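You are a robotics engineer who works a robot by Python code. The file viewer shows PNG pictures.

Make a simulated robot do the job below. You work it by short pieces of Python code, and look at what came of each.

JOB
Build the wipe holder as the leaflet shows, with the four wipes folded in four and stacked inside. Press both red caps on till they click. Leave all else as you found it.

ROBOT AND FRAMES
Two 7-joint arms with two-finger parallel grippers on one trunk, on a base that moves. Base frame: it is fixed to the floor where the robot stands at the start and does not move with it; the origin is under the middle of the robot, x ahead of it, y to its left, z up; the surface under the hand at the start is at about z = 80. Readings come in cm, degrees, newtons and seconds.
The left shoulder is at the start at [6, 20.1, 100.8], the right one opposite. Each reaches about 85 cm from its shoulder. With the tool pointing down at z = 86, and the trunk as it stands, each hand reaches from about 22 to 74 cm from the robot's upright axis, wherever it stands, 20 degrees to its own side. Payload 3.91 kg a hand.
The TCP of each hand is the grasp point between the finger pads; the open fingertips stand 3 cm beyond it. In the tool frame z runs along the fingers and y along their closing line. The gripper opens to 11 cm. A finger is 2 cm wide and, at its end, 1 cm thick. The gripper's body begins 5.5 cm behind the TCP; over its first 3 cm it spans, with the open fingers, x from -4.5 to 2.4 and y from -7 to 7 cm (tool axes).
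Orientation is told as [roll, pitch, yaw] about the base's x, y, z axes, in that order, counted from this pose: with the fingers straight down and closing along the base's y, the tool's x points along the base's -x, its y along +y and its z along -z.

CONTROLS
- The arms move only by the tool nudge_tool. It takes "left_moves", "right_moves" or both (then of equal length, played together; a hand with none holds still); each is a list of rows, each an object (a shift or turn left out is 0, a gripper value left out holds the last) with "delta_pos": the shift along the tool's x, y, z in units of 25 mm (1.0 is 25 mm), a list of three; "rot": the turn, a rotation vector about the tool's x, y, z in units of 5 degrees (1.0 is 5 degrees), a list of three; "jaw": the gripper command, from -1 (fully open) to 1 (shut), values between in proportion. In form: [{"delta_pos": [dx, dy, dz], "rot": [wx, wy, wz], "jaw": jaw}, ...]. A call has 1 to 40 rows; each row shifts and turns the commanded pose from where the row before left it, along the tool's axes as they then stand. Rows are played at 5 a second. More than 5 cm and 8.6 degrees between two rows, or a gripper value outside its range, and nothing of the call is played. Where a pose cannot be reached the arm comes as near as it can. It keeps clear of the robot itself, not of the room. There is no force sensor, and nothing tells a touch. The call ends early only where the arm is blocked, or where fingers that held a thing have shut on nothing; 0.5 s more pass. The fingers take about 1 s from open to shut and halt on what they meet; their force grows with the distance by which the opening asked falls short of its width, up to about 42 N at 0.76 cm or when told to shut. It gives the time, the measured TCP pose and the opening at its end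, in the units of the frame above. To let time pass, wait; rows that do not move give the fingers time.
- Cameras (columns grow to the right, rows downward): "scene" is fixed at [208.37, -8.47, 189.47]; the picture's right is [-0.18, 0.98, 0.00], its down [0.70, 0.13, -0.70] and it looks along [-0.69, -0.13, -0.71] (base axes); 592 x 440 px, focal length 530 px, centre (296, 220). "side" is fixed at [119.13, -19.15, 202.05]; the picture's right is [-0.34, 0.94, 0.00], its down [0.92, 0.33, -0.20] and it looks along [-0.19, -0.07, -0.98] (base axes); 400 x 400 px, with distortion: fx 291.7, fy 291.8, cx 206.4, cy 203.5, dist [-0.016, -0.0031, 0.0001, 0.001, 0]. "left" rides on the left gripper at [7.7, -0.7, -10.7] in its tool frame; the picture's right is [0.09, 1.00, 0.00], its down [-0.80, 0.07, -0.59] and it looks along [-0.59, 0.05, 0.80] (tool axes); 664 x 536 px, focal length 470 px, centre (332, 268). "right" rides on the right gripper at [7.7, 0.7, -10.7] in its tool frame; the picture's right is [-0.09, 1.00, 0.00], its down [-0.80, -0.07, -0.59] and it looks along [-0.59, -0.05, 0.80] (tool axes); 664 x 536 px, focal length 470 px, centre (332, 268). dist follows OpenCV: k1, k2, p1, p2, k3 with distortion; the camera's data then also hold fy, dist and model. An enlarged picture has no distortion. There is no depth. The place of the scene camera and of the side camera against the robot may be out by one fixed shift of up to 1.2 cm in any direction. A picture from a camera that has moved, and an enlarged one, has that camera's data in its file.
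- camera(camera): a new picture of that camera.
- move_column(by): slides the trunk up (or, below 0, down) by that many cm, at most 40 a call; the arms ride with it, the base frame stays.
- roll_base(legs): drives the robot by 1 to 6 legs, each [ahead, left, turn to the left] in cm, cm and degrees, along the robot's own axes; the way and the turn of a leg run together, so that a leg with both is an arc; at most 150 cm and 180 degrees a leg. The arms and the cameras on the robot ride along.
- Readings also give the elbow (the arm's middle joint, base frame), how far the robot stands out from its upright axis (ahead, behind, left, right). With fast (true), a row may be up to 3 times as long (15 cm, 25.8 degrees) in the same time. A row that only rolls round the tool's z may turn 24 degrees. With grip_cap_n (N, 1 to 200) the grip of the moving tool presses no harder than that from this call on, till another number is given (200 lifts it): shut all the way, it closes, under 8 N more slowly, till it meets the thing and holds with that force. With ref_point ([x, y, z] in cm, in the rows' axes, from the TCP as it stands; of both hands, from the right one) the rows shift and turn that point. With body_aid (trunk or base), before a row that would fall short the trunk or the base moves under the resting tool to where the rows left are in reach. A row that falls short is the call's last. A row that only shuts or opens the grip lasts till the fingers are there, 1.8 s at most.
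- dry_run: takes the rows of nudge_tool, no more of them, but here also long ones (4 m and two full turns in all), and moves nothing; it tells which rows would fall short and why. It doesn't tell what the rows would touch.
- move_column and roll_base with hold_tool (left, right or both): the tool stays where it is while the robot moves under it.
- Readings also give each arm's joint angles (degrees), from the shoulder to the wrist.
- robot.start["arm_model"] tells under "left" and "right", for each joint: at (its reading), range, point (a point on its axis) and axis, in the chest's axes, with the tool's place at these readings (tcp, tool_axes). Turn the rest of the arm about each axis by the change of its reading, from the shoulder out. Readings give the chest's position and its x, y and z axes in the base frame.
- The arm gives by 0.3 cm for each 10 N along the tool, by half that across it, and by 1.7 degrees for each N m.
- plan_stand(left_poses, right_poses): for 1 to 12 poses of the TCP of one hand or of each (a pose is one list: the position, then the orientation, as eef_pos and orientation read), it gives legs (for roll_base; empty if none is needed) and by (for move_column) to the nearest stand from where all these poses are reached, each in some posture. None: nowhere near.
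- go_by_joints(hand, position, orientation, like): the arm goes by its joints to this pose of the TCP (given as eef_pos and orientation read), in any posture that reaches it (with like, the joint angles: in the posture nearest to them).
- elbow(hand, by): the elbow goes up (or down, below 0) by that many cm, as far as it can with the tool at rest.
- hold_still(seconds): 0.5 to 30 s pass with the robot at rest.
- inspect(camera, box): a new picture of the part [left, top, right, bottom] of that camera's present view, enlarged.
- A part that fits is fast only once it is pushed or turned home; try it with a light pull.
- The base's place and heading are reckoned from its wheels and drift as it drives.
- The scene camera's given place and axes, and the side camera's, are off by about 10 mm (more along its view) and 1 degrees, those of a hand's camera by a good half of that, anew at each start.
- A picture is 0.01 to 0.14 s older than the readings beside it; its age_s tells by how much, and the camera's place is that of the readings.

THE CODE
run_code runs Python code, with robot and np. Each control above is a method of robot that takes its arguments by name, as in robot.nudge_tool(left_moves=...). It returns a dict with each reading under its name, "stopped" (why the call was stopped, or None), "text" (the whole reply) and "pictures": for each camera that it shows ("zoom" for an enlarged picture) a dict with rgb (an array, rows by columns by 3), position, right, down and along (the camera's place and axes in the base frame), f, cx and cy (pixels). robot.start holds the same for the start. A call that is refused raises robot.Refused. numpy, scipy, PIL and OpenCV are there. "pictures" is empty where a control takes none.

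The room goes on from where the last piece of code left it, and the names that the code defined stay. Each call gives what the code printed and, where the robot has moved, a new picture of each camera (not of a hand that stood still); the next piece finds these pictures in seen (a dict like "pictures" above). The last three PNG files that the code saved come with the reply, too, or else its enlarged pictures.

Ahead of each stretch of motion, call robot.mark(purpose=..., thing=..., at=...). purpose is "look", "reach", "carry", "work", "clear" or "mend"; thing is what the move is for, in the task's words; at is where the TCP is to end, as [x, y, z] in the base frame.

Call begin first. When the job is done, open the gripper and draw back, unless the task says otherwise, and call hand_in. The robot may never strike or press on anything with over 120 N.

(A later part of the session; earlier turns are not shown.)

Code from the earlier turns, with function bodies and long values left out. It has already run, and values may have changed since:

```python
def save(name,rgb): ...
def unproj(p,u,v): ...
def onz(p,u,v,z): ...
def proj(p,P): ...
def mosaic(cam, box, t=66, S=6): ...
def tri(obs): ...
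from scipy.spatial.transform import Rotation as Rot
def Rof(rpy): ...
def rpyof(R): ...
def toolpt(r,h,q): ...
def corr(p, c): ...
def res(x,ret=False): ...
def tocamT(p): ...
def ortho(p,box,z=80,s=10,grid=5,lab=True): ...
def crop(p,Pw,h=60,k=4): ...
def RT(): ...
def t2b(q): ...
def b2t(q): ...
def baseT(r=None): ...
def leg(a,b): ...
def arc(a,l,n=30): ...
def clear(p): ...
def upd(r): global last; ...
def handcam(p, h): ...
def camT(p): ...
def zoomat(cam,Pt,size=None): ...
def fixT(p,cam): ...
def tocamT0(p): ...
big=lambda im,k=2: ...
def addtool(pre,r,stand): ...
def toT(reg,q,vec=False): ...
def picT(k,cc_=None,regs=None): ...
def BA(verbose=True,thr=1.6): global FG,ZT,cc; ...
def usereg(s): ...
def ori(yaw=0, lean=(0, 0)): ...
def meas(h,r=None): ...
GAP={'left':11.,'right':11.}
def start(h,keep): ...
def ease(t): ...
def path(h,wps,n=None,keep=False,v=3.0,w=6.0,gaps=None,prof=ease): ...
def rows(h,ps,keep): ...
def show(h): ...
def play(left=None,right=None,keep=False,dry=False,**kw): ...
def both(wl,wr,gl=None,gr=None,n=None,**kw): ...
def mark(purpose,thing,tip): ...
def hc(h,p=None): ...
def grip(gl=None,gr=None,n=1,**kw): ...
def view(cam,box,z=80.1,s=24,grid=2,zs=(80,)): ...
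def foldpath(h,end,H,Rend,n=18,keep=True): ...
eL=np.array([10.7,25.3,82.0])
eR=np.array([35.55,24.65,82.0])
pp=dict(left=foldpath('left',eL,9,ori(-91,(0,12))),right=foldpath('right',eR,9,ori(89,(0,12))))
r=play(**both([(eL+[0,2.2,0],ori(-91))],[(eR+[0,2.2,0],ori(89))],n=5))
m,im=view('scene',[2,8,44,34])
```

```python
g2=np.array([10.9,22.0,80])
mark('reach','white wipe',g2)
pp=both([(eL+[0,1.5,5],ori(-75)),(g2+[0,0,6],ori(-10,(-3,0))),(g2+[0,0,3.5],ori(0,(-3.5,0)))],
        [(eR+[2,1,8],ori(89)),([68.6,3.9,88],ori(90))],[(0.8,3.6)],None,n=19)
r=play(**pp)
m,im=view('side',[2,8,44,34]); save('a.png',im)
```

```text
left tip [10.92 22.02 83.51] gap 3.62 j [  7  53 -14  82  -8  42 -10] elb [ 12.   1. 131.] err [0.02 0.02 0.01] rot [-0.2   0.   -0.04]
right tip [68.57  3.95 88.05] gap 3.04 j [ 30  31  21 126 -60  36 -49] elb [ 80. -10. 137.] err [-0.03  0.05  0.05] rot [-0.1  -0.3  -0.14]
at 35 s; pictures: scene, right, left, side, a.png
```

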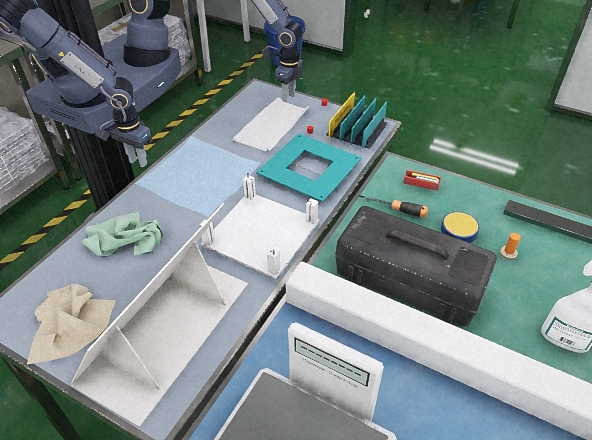

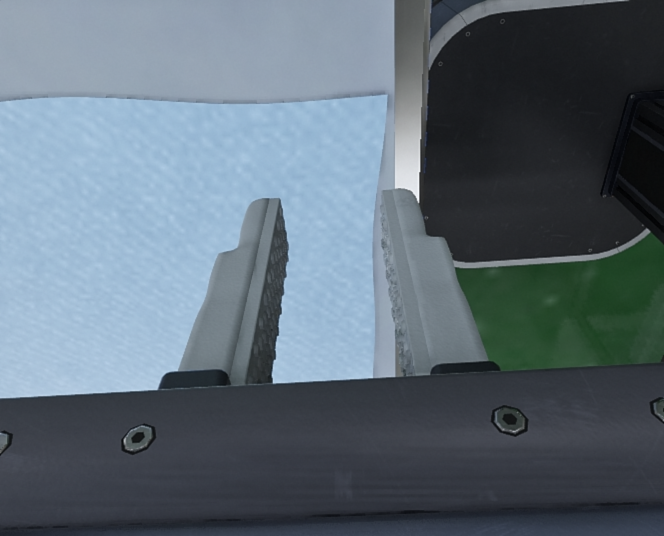

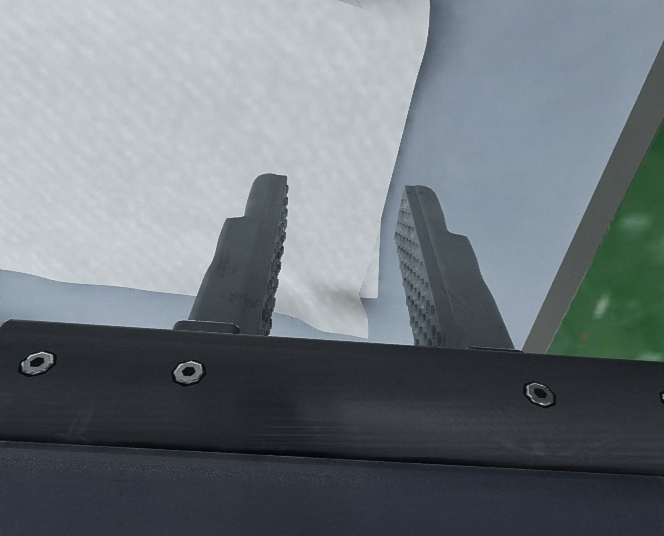

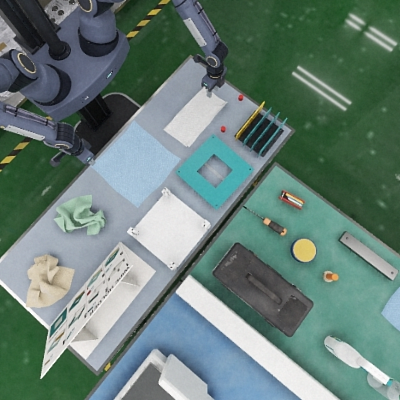

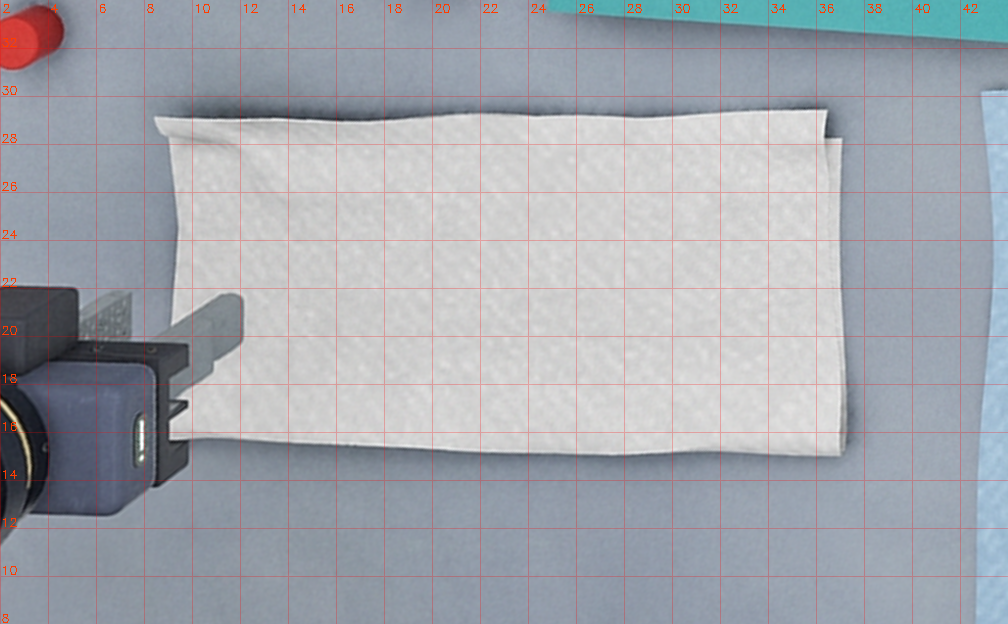

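```python
print([onz(hc('left'),u,v,80.2) for u,v in[(403,135),(392,180),(383,220)]])
g2=np.array([10.7,22.3,79.85])
r=play(left=path('left',[(g2,ori(0,(-3.5,0)))],n=5))
r=grip(gl=0)
z=robot.inspect(camera='left',box=[240,60,460,238])['pictures']['zoom']['rgb']; save('b.png',z)
m,im=view('scene',[2,8,44,34]); save('a.png',m['rgb'])
```

```text
[array([ 9.14, 20.59, 80.2 ]), array([ 9.25, 22.42, 80.2 ]), array([ 9.33, 24.24, 80.2 ])]
left tip [10.67 22.27 80.16] gap 3.6 j [  9  58 -13  79  -8  39 -10] elb [ 11.   3. 128.] err [-0.03 -0.03  0.31] rot [-0.2   0.1   0.06]
left tip [10.63 22.4  80.16] gap 0.19 j [  9  58 -13  79  -7  39 -10] elb [ 11.   3. 128.] err [-0.07  0.1   0.31] rot [0.2  0.   0.16]
at 37 s; pictures: scene, left, side, b.png, a.png
```

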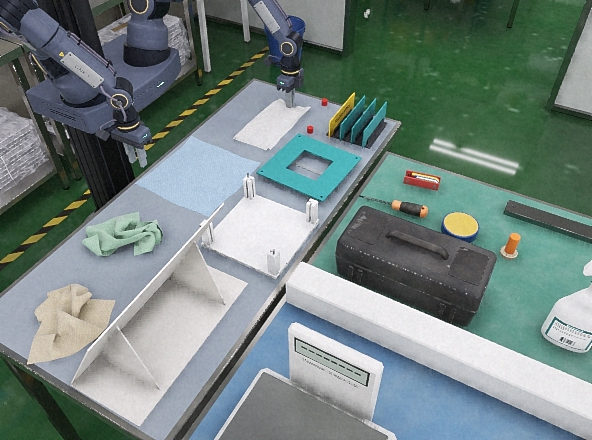

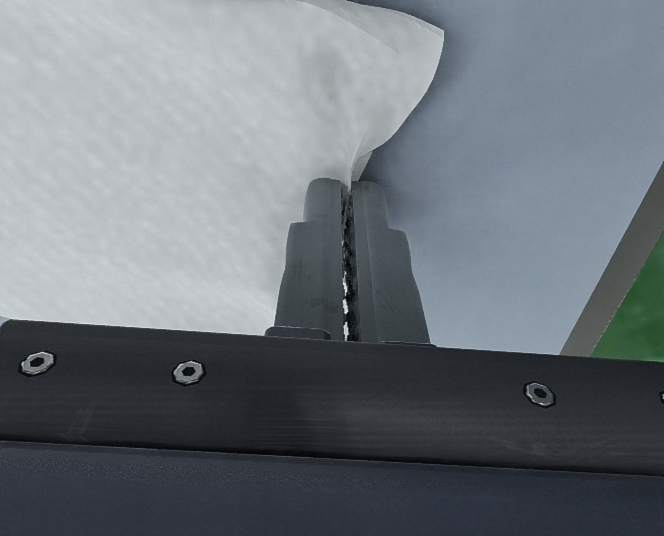

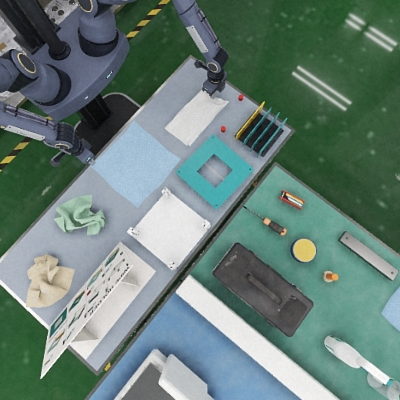

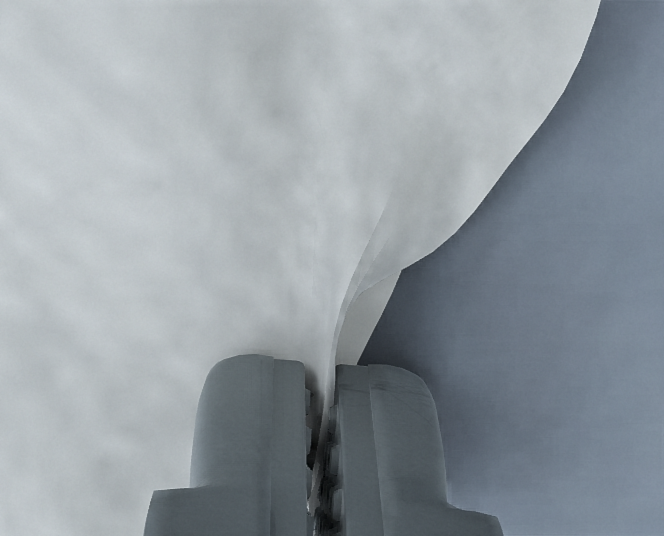

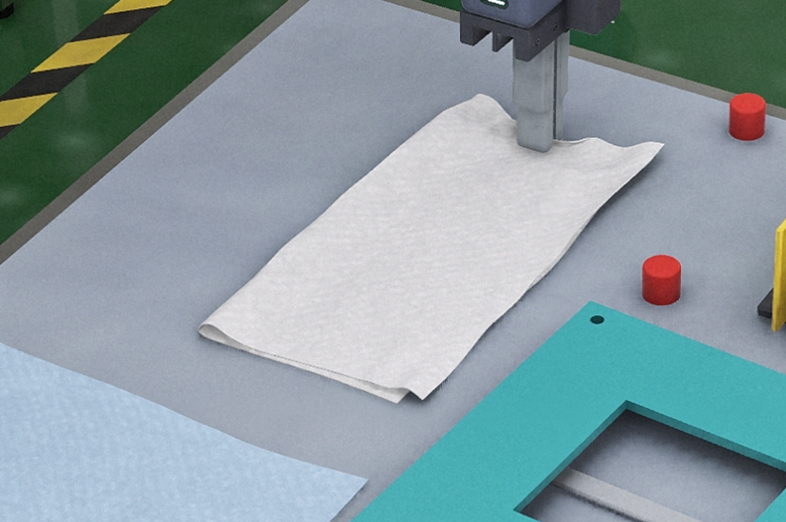

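```python
m,im=view('side',[2,10,42,34],s=30); save('a.png',im)
z=robot.inspect(camera='left',box=[300,120,410,209])['pictures']['zoom']['rgb']
z=np.clip((z.astype(float)-40)*1.7,0,255).astype(np.uint8); save('b.png',big(z,1.5))
z=zoomat('scene',[10,22,81],size=60)['rgb']; save('c.png',big(z,2))
```

```text
at 37 s; pictures: a.png, b.png, c.png
```

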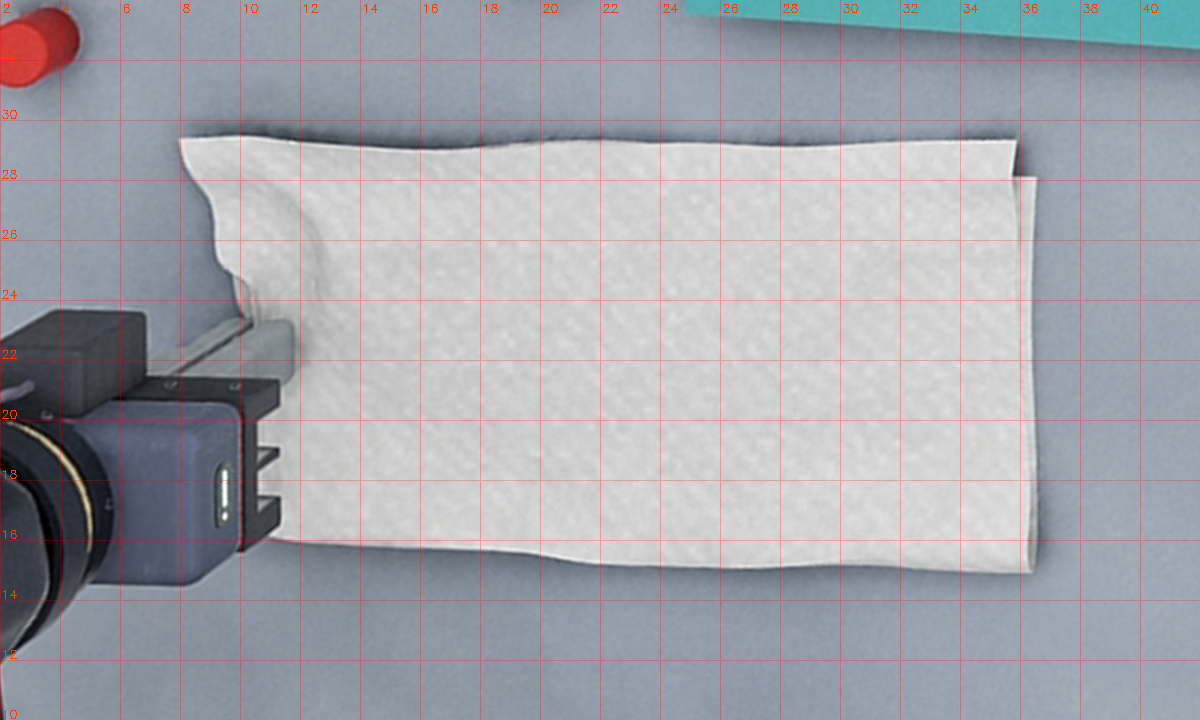

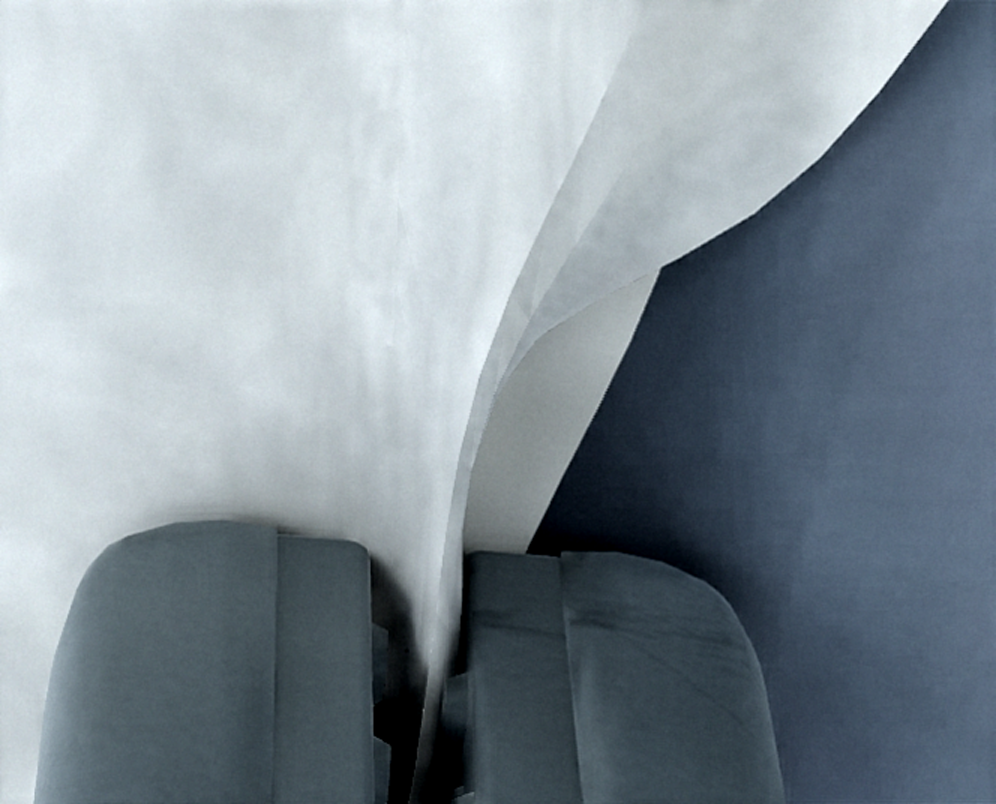

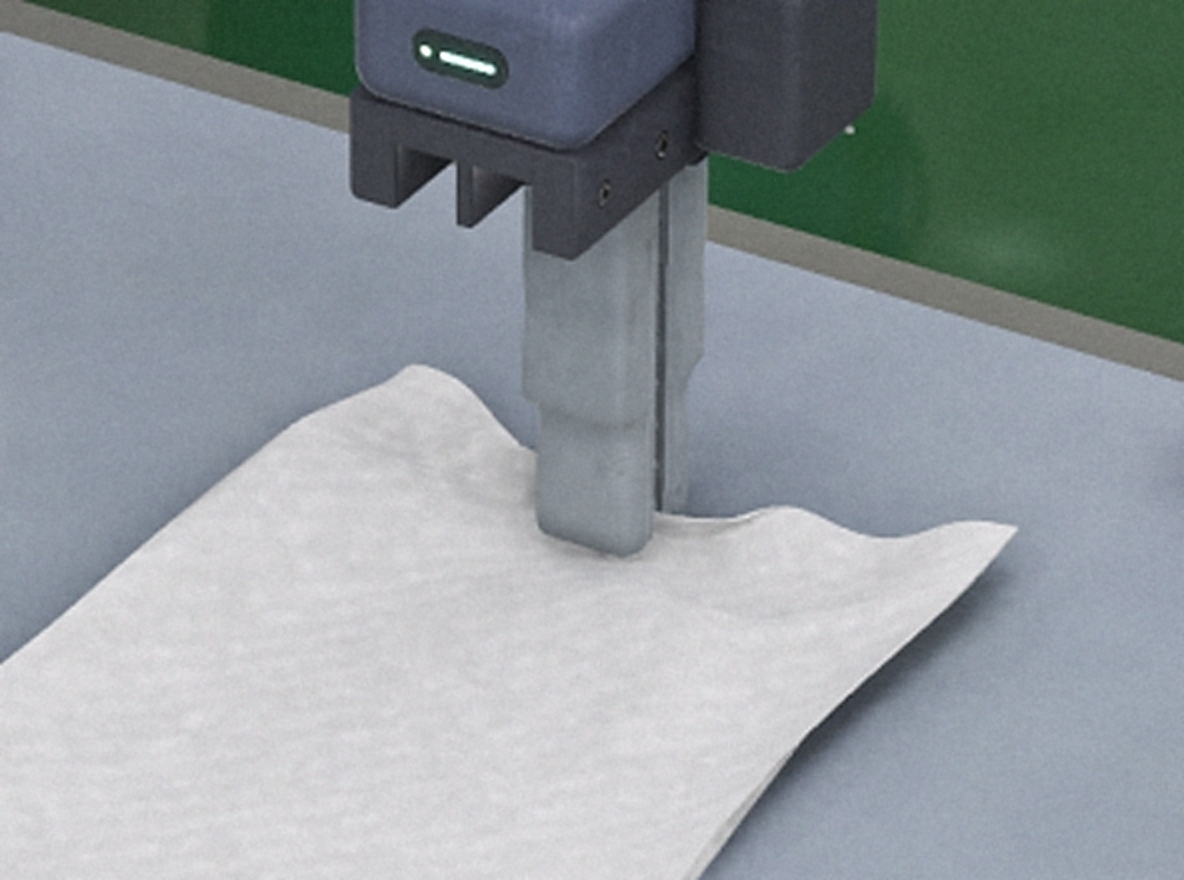

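```python
e2=np.array([33.0,22.0,82.5])
fp=foldpath('left',e2,9,ori(-1,(25,0)),n=18)
mark('work','white wipe',e2)
r=play(left=fp[:6],keep=True)
m,im=view('scene',[2,8,44,34],zs=(90,)); save('a.png',big(m['rgb'],1.5))
```

```text
left tip [15.31 22.25 87.06] gap 0.19 j [ -7  52 -21  86 -11  42   2] elb [ 18.   1. 134.] err [-0.03  0.02  0.11] rot [ 0.07 -0.09  0.41]
at 39 s; pictures: scene, left, side, a.png
```

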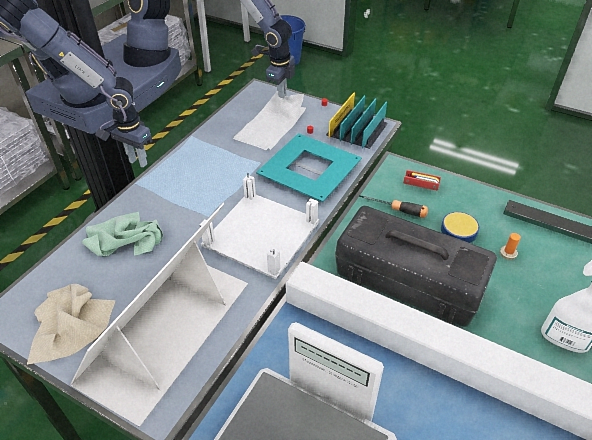

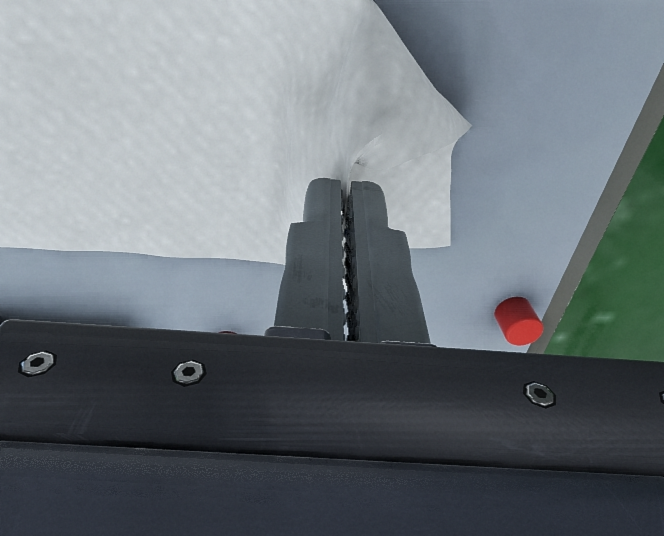

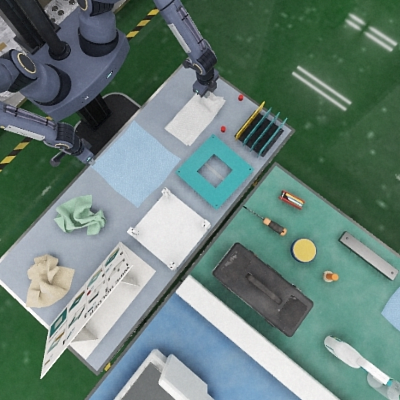

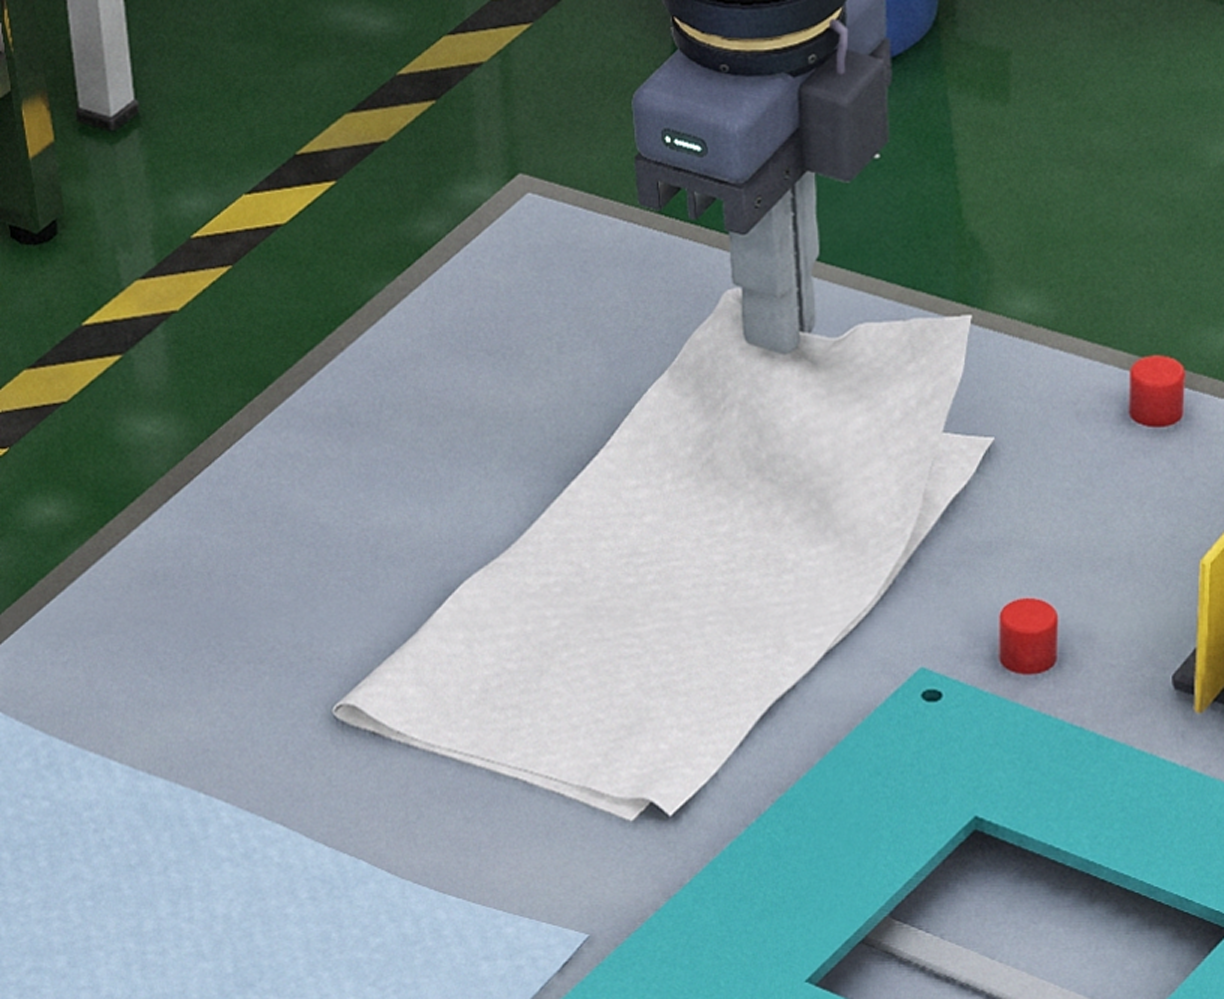

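```python
mark('mend','white wipe',[11.3,22.3,80])
back=path('left',[([12.6,22.3,84.3],ori(0,(3,0))),([11.3,22.3,81.6],ori(0))],n=7)
r=play(left=back)
r=grip(gl=4.0)
m,im=view('side',[2,10,42,34],s=30); save('a.png',im)
m,im=view('scene',[2,8,44,34]); save('b.png',big(m['rgb'],1.5))
```

```text
left tip [11.3  22.32 81.52] gap 0.19 j [  4  57 -16  82 -10  38  -6] elb [ 13.   3. 130.] err [ 0.    0.02 -0.08] rot [ 0.1   0.2  -0.04]
left tip [11.27 22.31 81.51] gap 3.98 j [  4  57 -16  82 -10  38  -6] elb [ 13.   3. 130.] err [-0.03  0.01 -0.09] rot [ 0.1   0.2  -0.04]
at 42 s; pictures: scene, left, side, a.png, b.png
```

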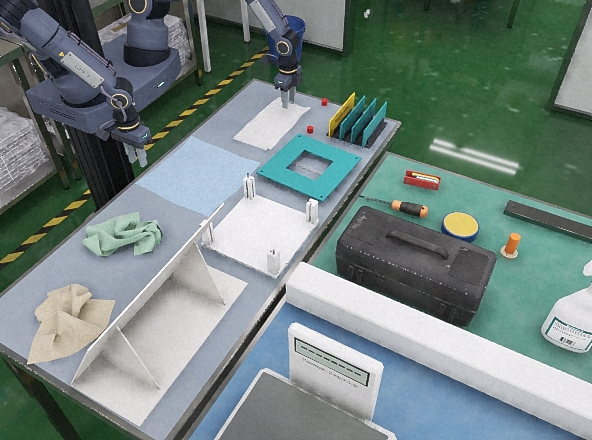

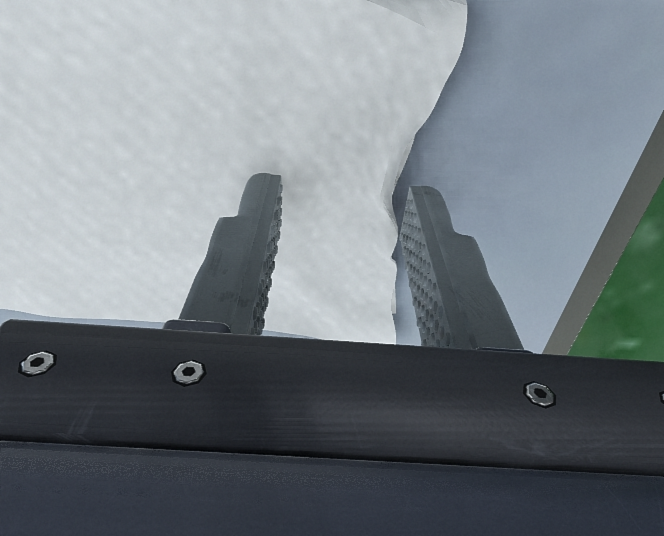

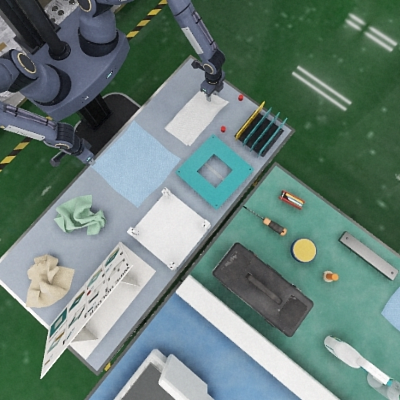

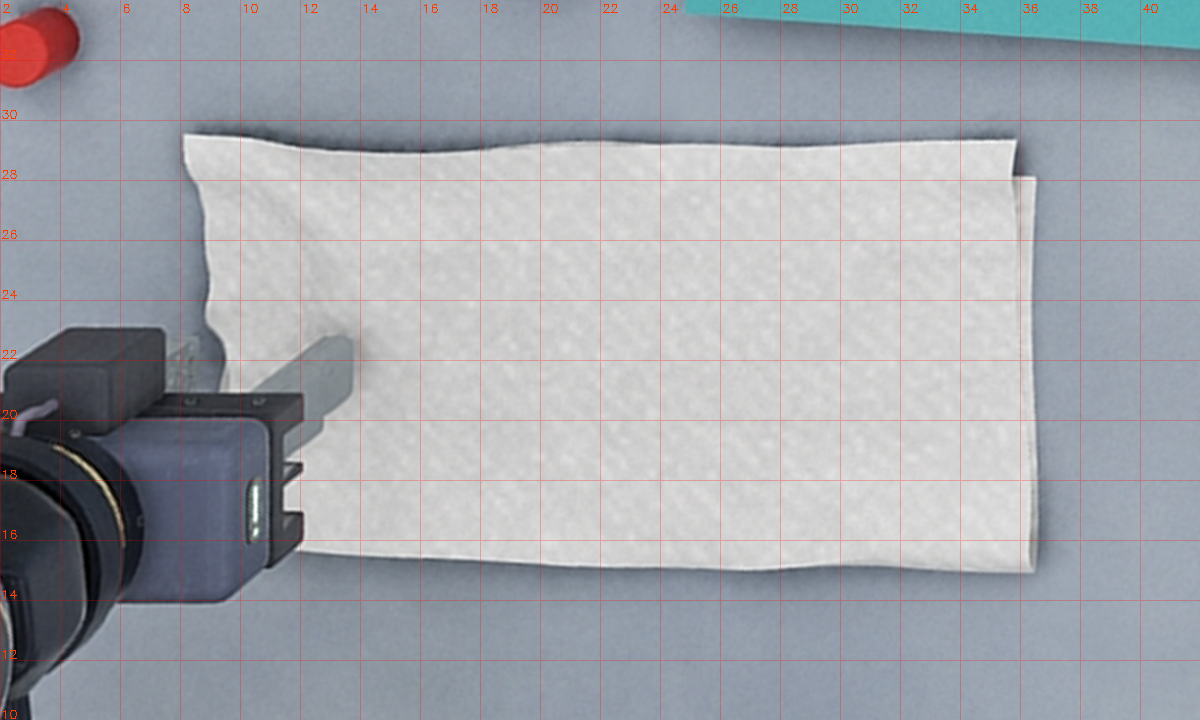

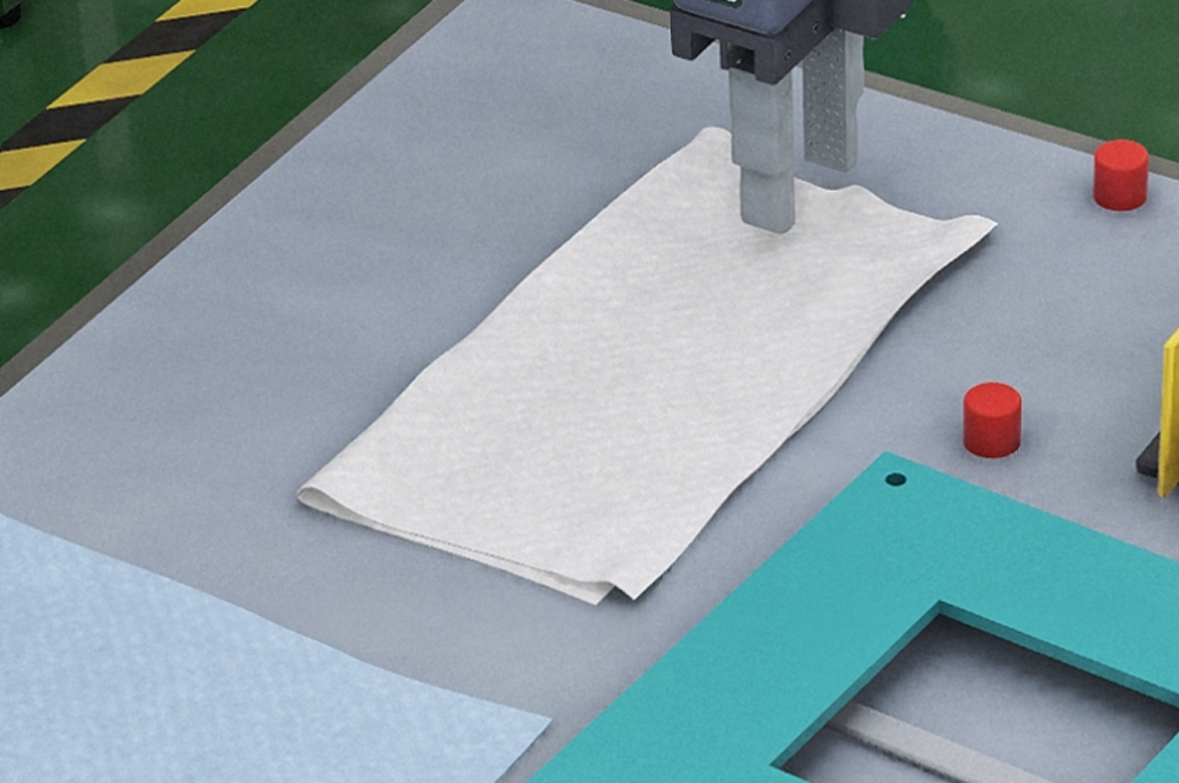

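```python
g2=np.array([12.5,22.3,79.85])
r=play(left=path('left',[([12.4,22.3,81.6],ori(0)),(g2,ori(0))],n=5))
r=grip(gl=0)
z=robot.inspect(camera='left',box=[240,60,460,238])['pictures']['zoom']['rgb']; save('b.png',z)
m,im=view('side',[2,10,42,34],s=30); save('a.png',im)
```

```text
left tip [12.51 22.32 80.16] gap 3.98 j [  3  59 -17  82 -10  37  -4] elb [ 14.   3. 129.] err [0.01 0.02 0.31] rot [ 0.1   0.3  -0.04]
left tip [12.51 22.37 80.16] gap 0.76 j [  3  59 -17  81 -10  37  -4] elb [ 14.   3. 129.] err [0.01 0.07 0.31] rot [ 0.    0.3  -0.14]
at 44 s; pictures: scene, left, side, b.png, a.png
```

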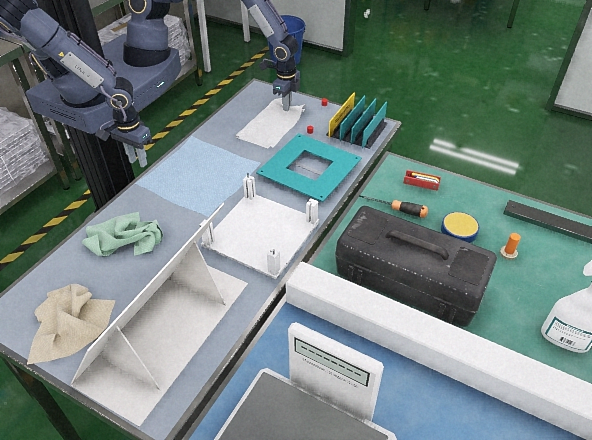

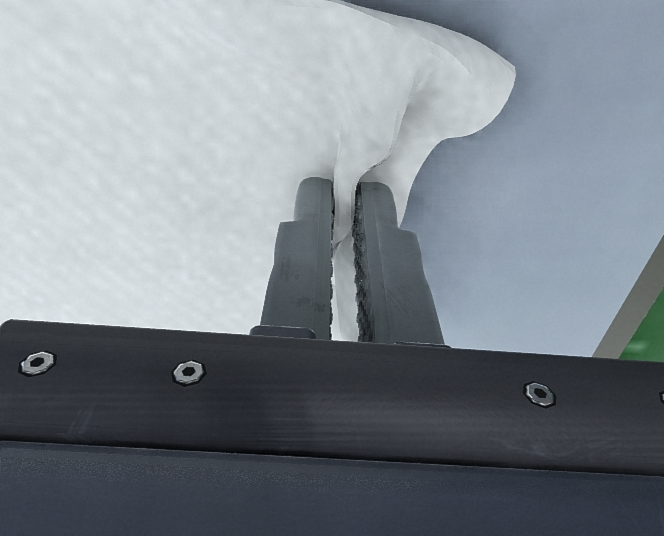

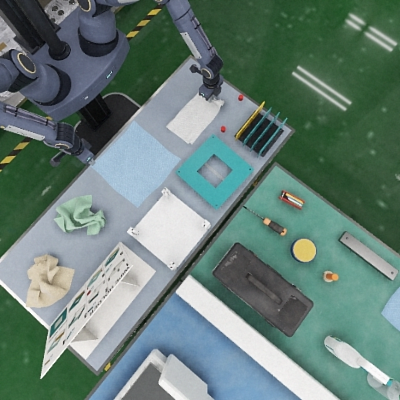

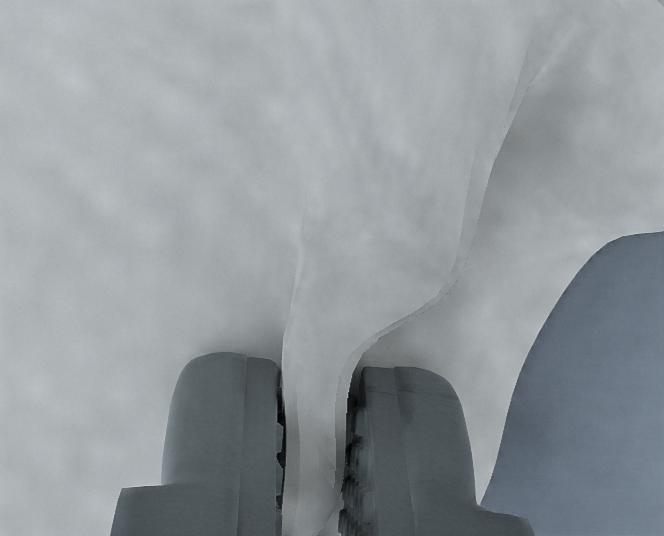

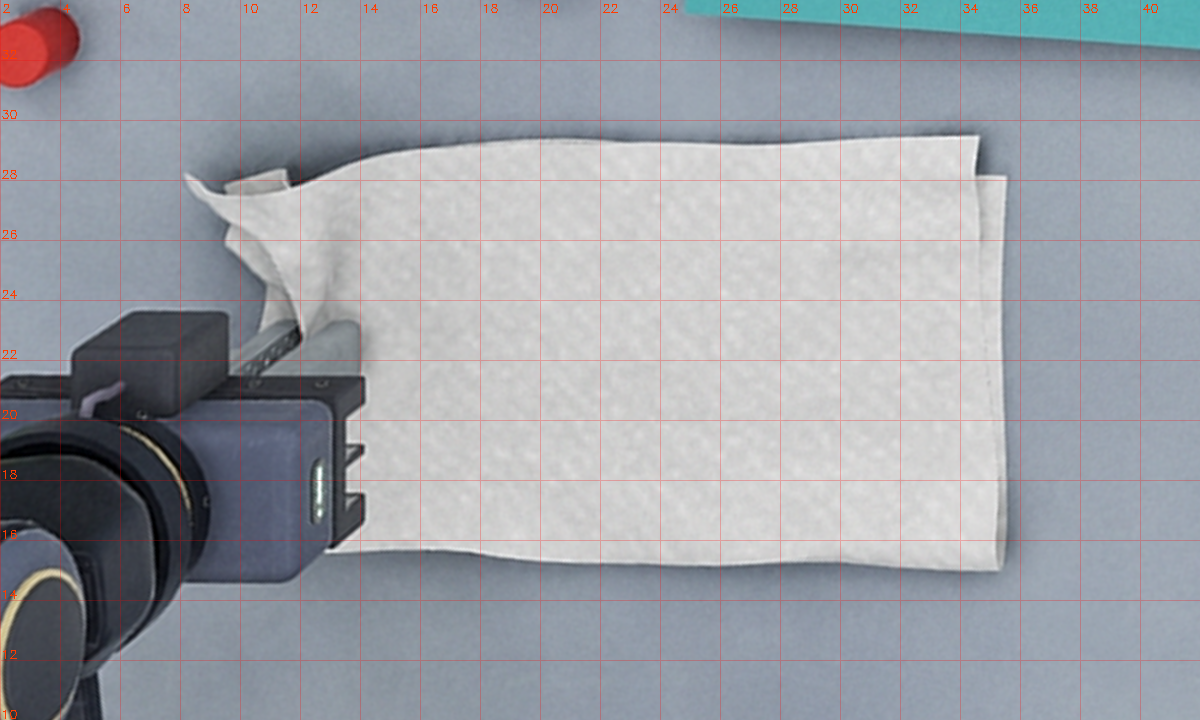

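```python
def ok(**pp):
    keep=pp.pop('keep',False)
    r=robot.dry_run(**{h+'_moves':rows(h,p,keep) for h,p in pp.items()})
    if 'every row is in reach' not in r['text']: print(r['text']); return False
    return True
e2=np.array([29.8,22.0,83.2])
fp=foldpath('left',e2,7.5,ori(-1,(40,0)),n=16)
if ok(left=fp,keep=True):
    mark('work','white wipe',e2)
    r=play(left=fp,keep=True)
    m,im=view('side',[12,8,44,34],s=30); save('a.png',im)
    m,im=view('scene',[12,8,44,34],zs=(88,)); save('b.png',big(m['rgb'],1.5))
```

```text
left tip [29.81 21.98 83.21] gap 0.29 j [-40  84 -36  69 -18  62  38] elb [ 41.   0. 124.] err [ 0.01 -0.02  0.01] rot [ 0.04 -0.2  -0.07]
at 49 s; pictures: scene, left, side, a.png, b.png
```

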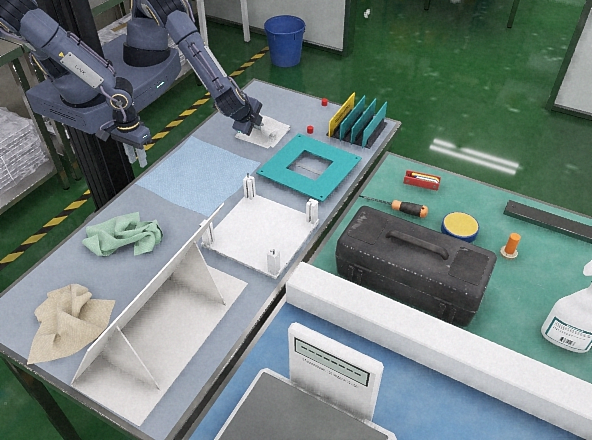

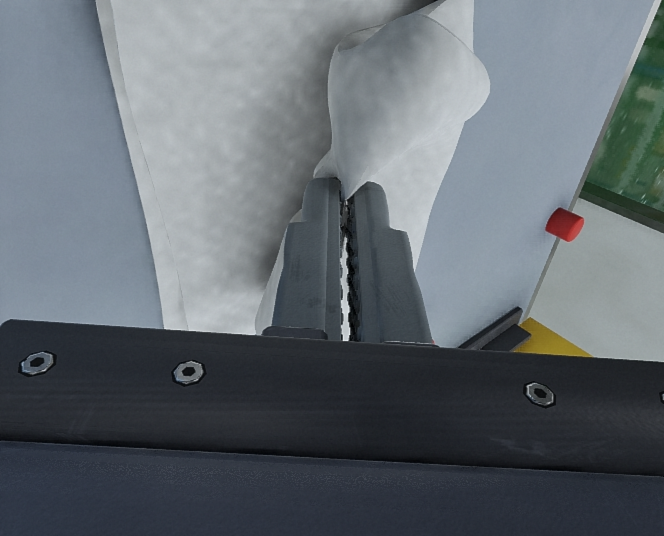

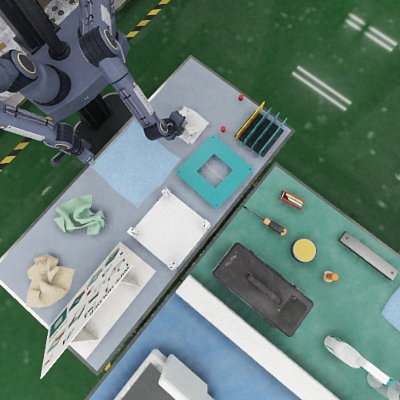

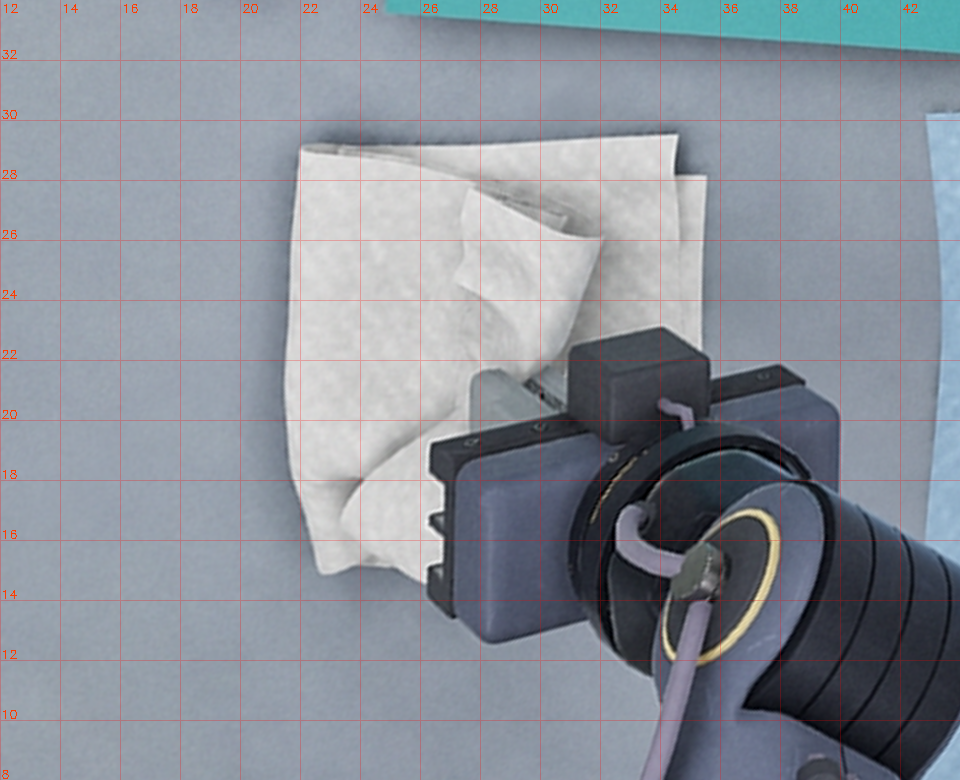

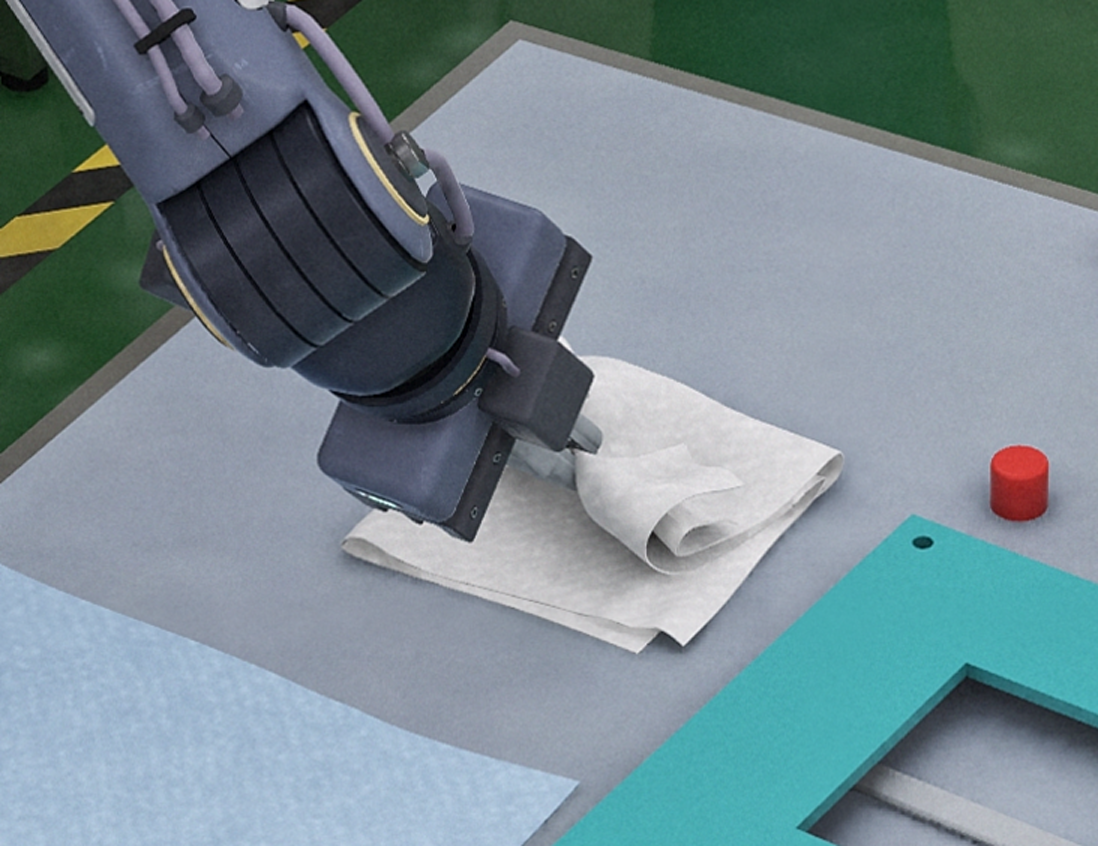

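```python
mark('clear','white wipe',e2+[7,0,2])
r=grip(gl=3.5)
r=play(left=path('left',[(e2+[4,0,0],ori(-1,(33,0))),(e2+[8,0,1.5],ori(-1,(20,0)))],n=9))
m,im=view('side',[12,8,44,34],s=30); save('a.png',im)
m,im=view('scene',[12,8,44,34],zs=(88,)); save('b.png',big(m['rgb'],1.5))
```

```text
left tip [29.82 22.03 83.26] gap 3.49 j [-40  84 -36  68 -18  62  37] elb [ 41.   0. 124.] err [0.02 0.03 0.06] rot [-0.06 -0.19 -0.07]
left tip [37.8  22.   84.71] gap 3.49 j [-39  75 -27  70 -11  56  33] elb [ 38.   0. 128.] err [-0.   -0.    0.01] rot [ 0.24 -0.1  -0.1 ]
at 52 s; pictures: scene, left, side, a.png, b.png
```

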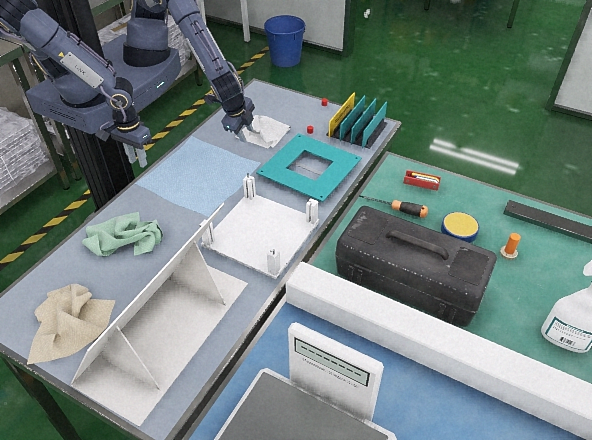

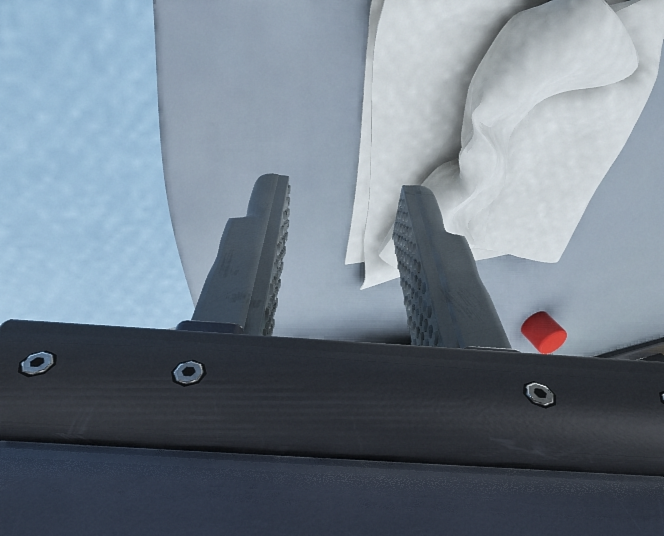

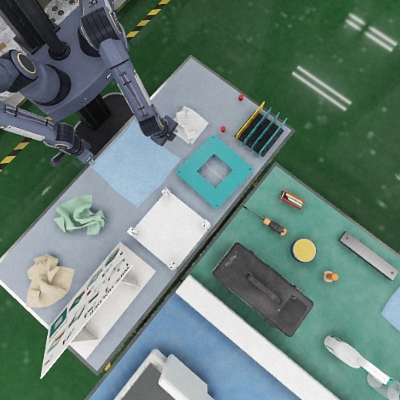

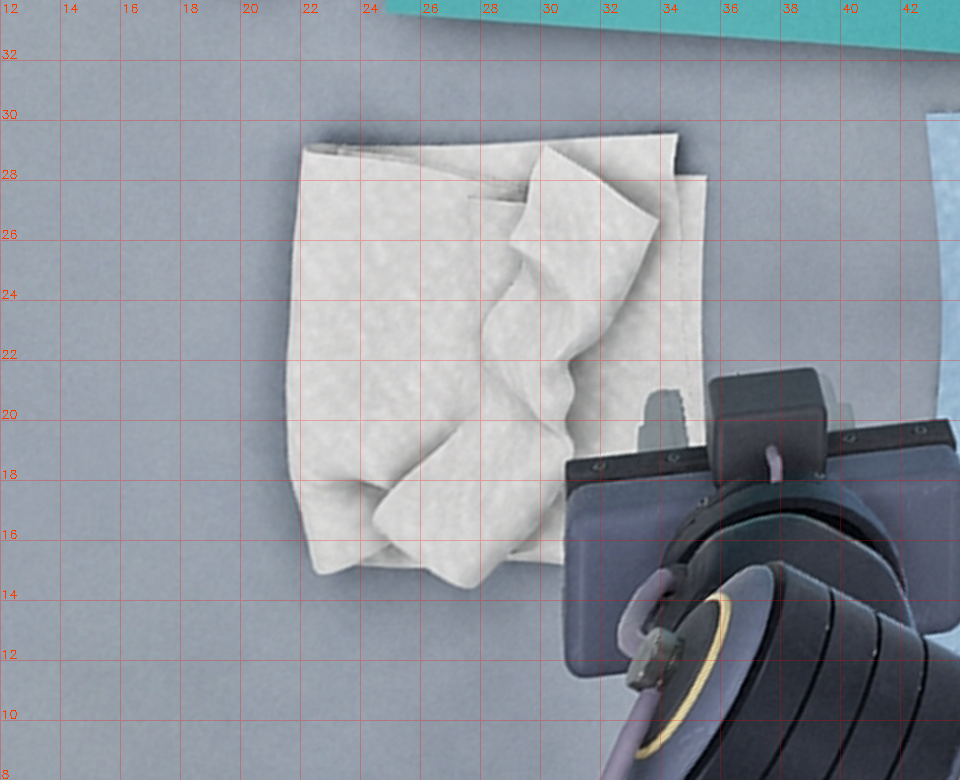

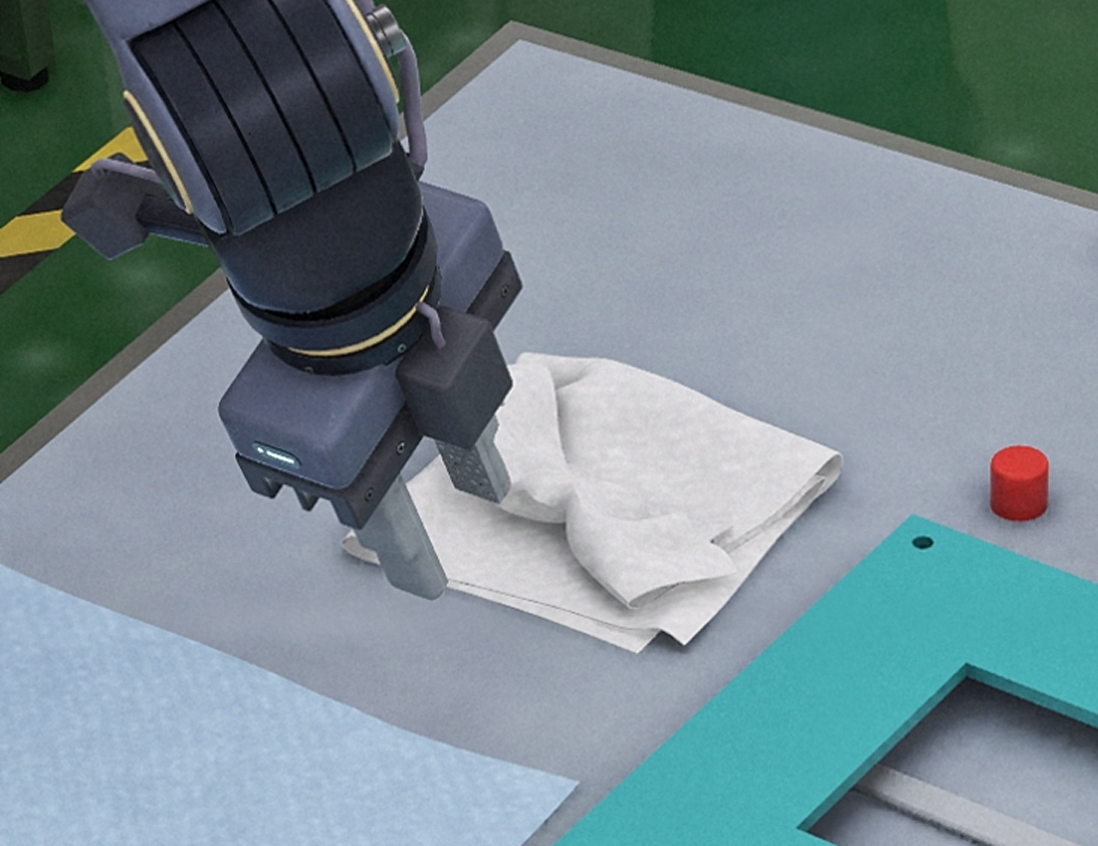

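```python
gL=np.array([43.6,3.95,79.85]); gR=np.array([68.5,3.55,79.85])
mark('reach','blue wipe',gL)
pp=both([([41,13,88],ori(-45,(8,0))),(gL+[0,0,4],ori(-90)),(gL,ori(-90))],[(gR+[0,0,4],ori(90)),(gR,ori(90))],[(0.6,2.8)],[(0.6,2.8)],n=20)
if ok(**pp):
    r=play(**pp)
    r=grip(0,0)
    m,im=view('side',[18,-2,78,34],s=20); save('a.png',im)
```

```text
Traceback (most recent call last):
  File "code36", line 6, in <module>
    r=play(**pp)
  File "code20", line 45, in play
    r=upd(robot.nudge_tool(**a,**kw))
          ~~~~~~~~~~~~~~~~^^^^^^^^^^
Refused: row 11 steps farther than a row can; nothing moved
at 52 s; pictures: scene, side
```

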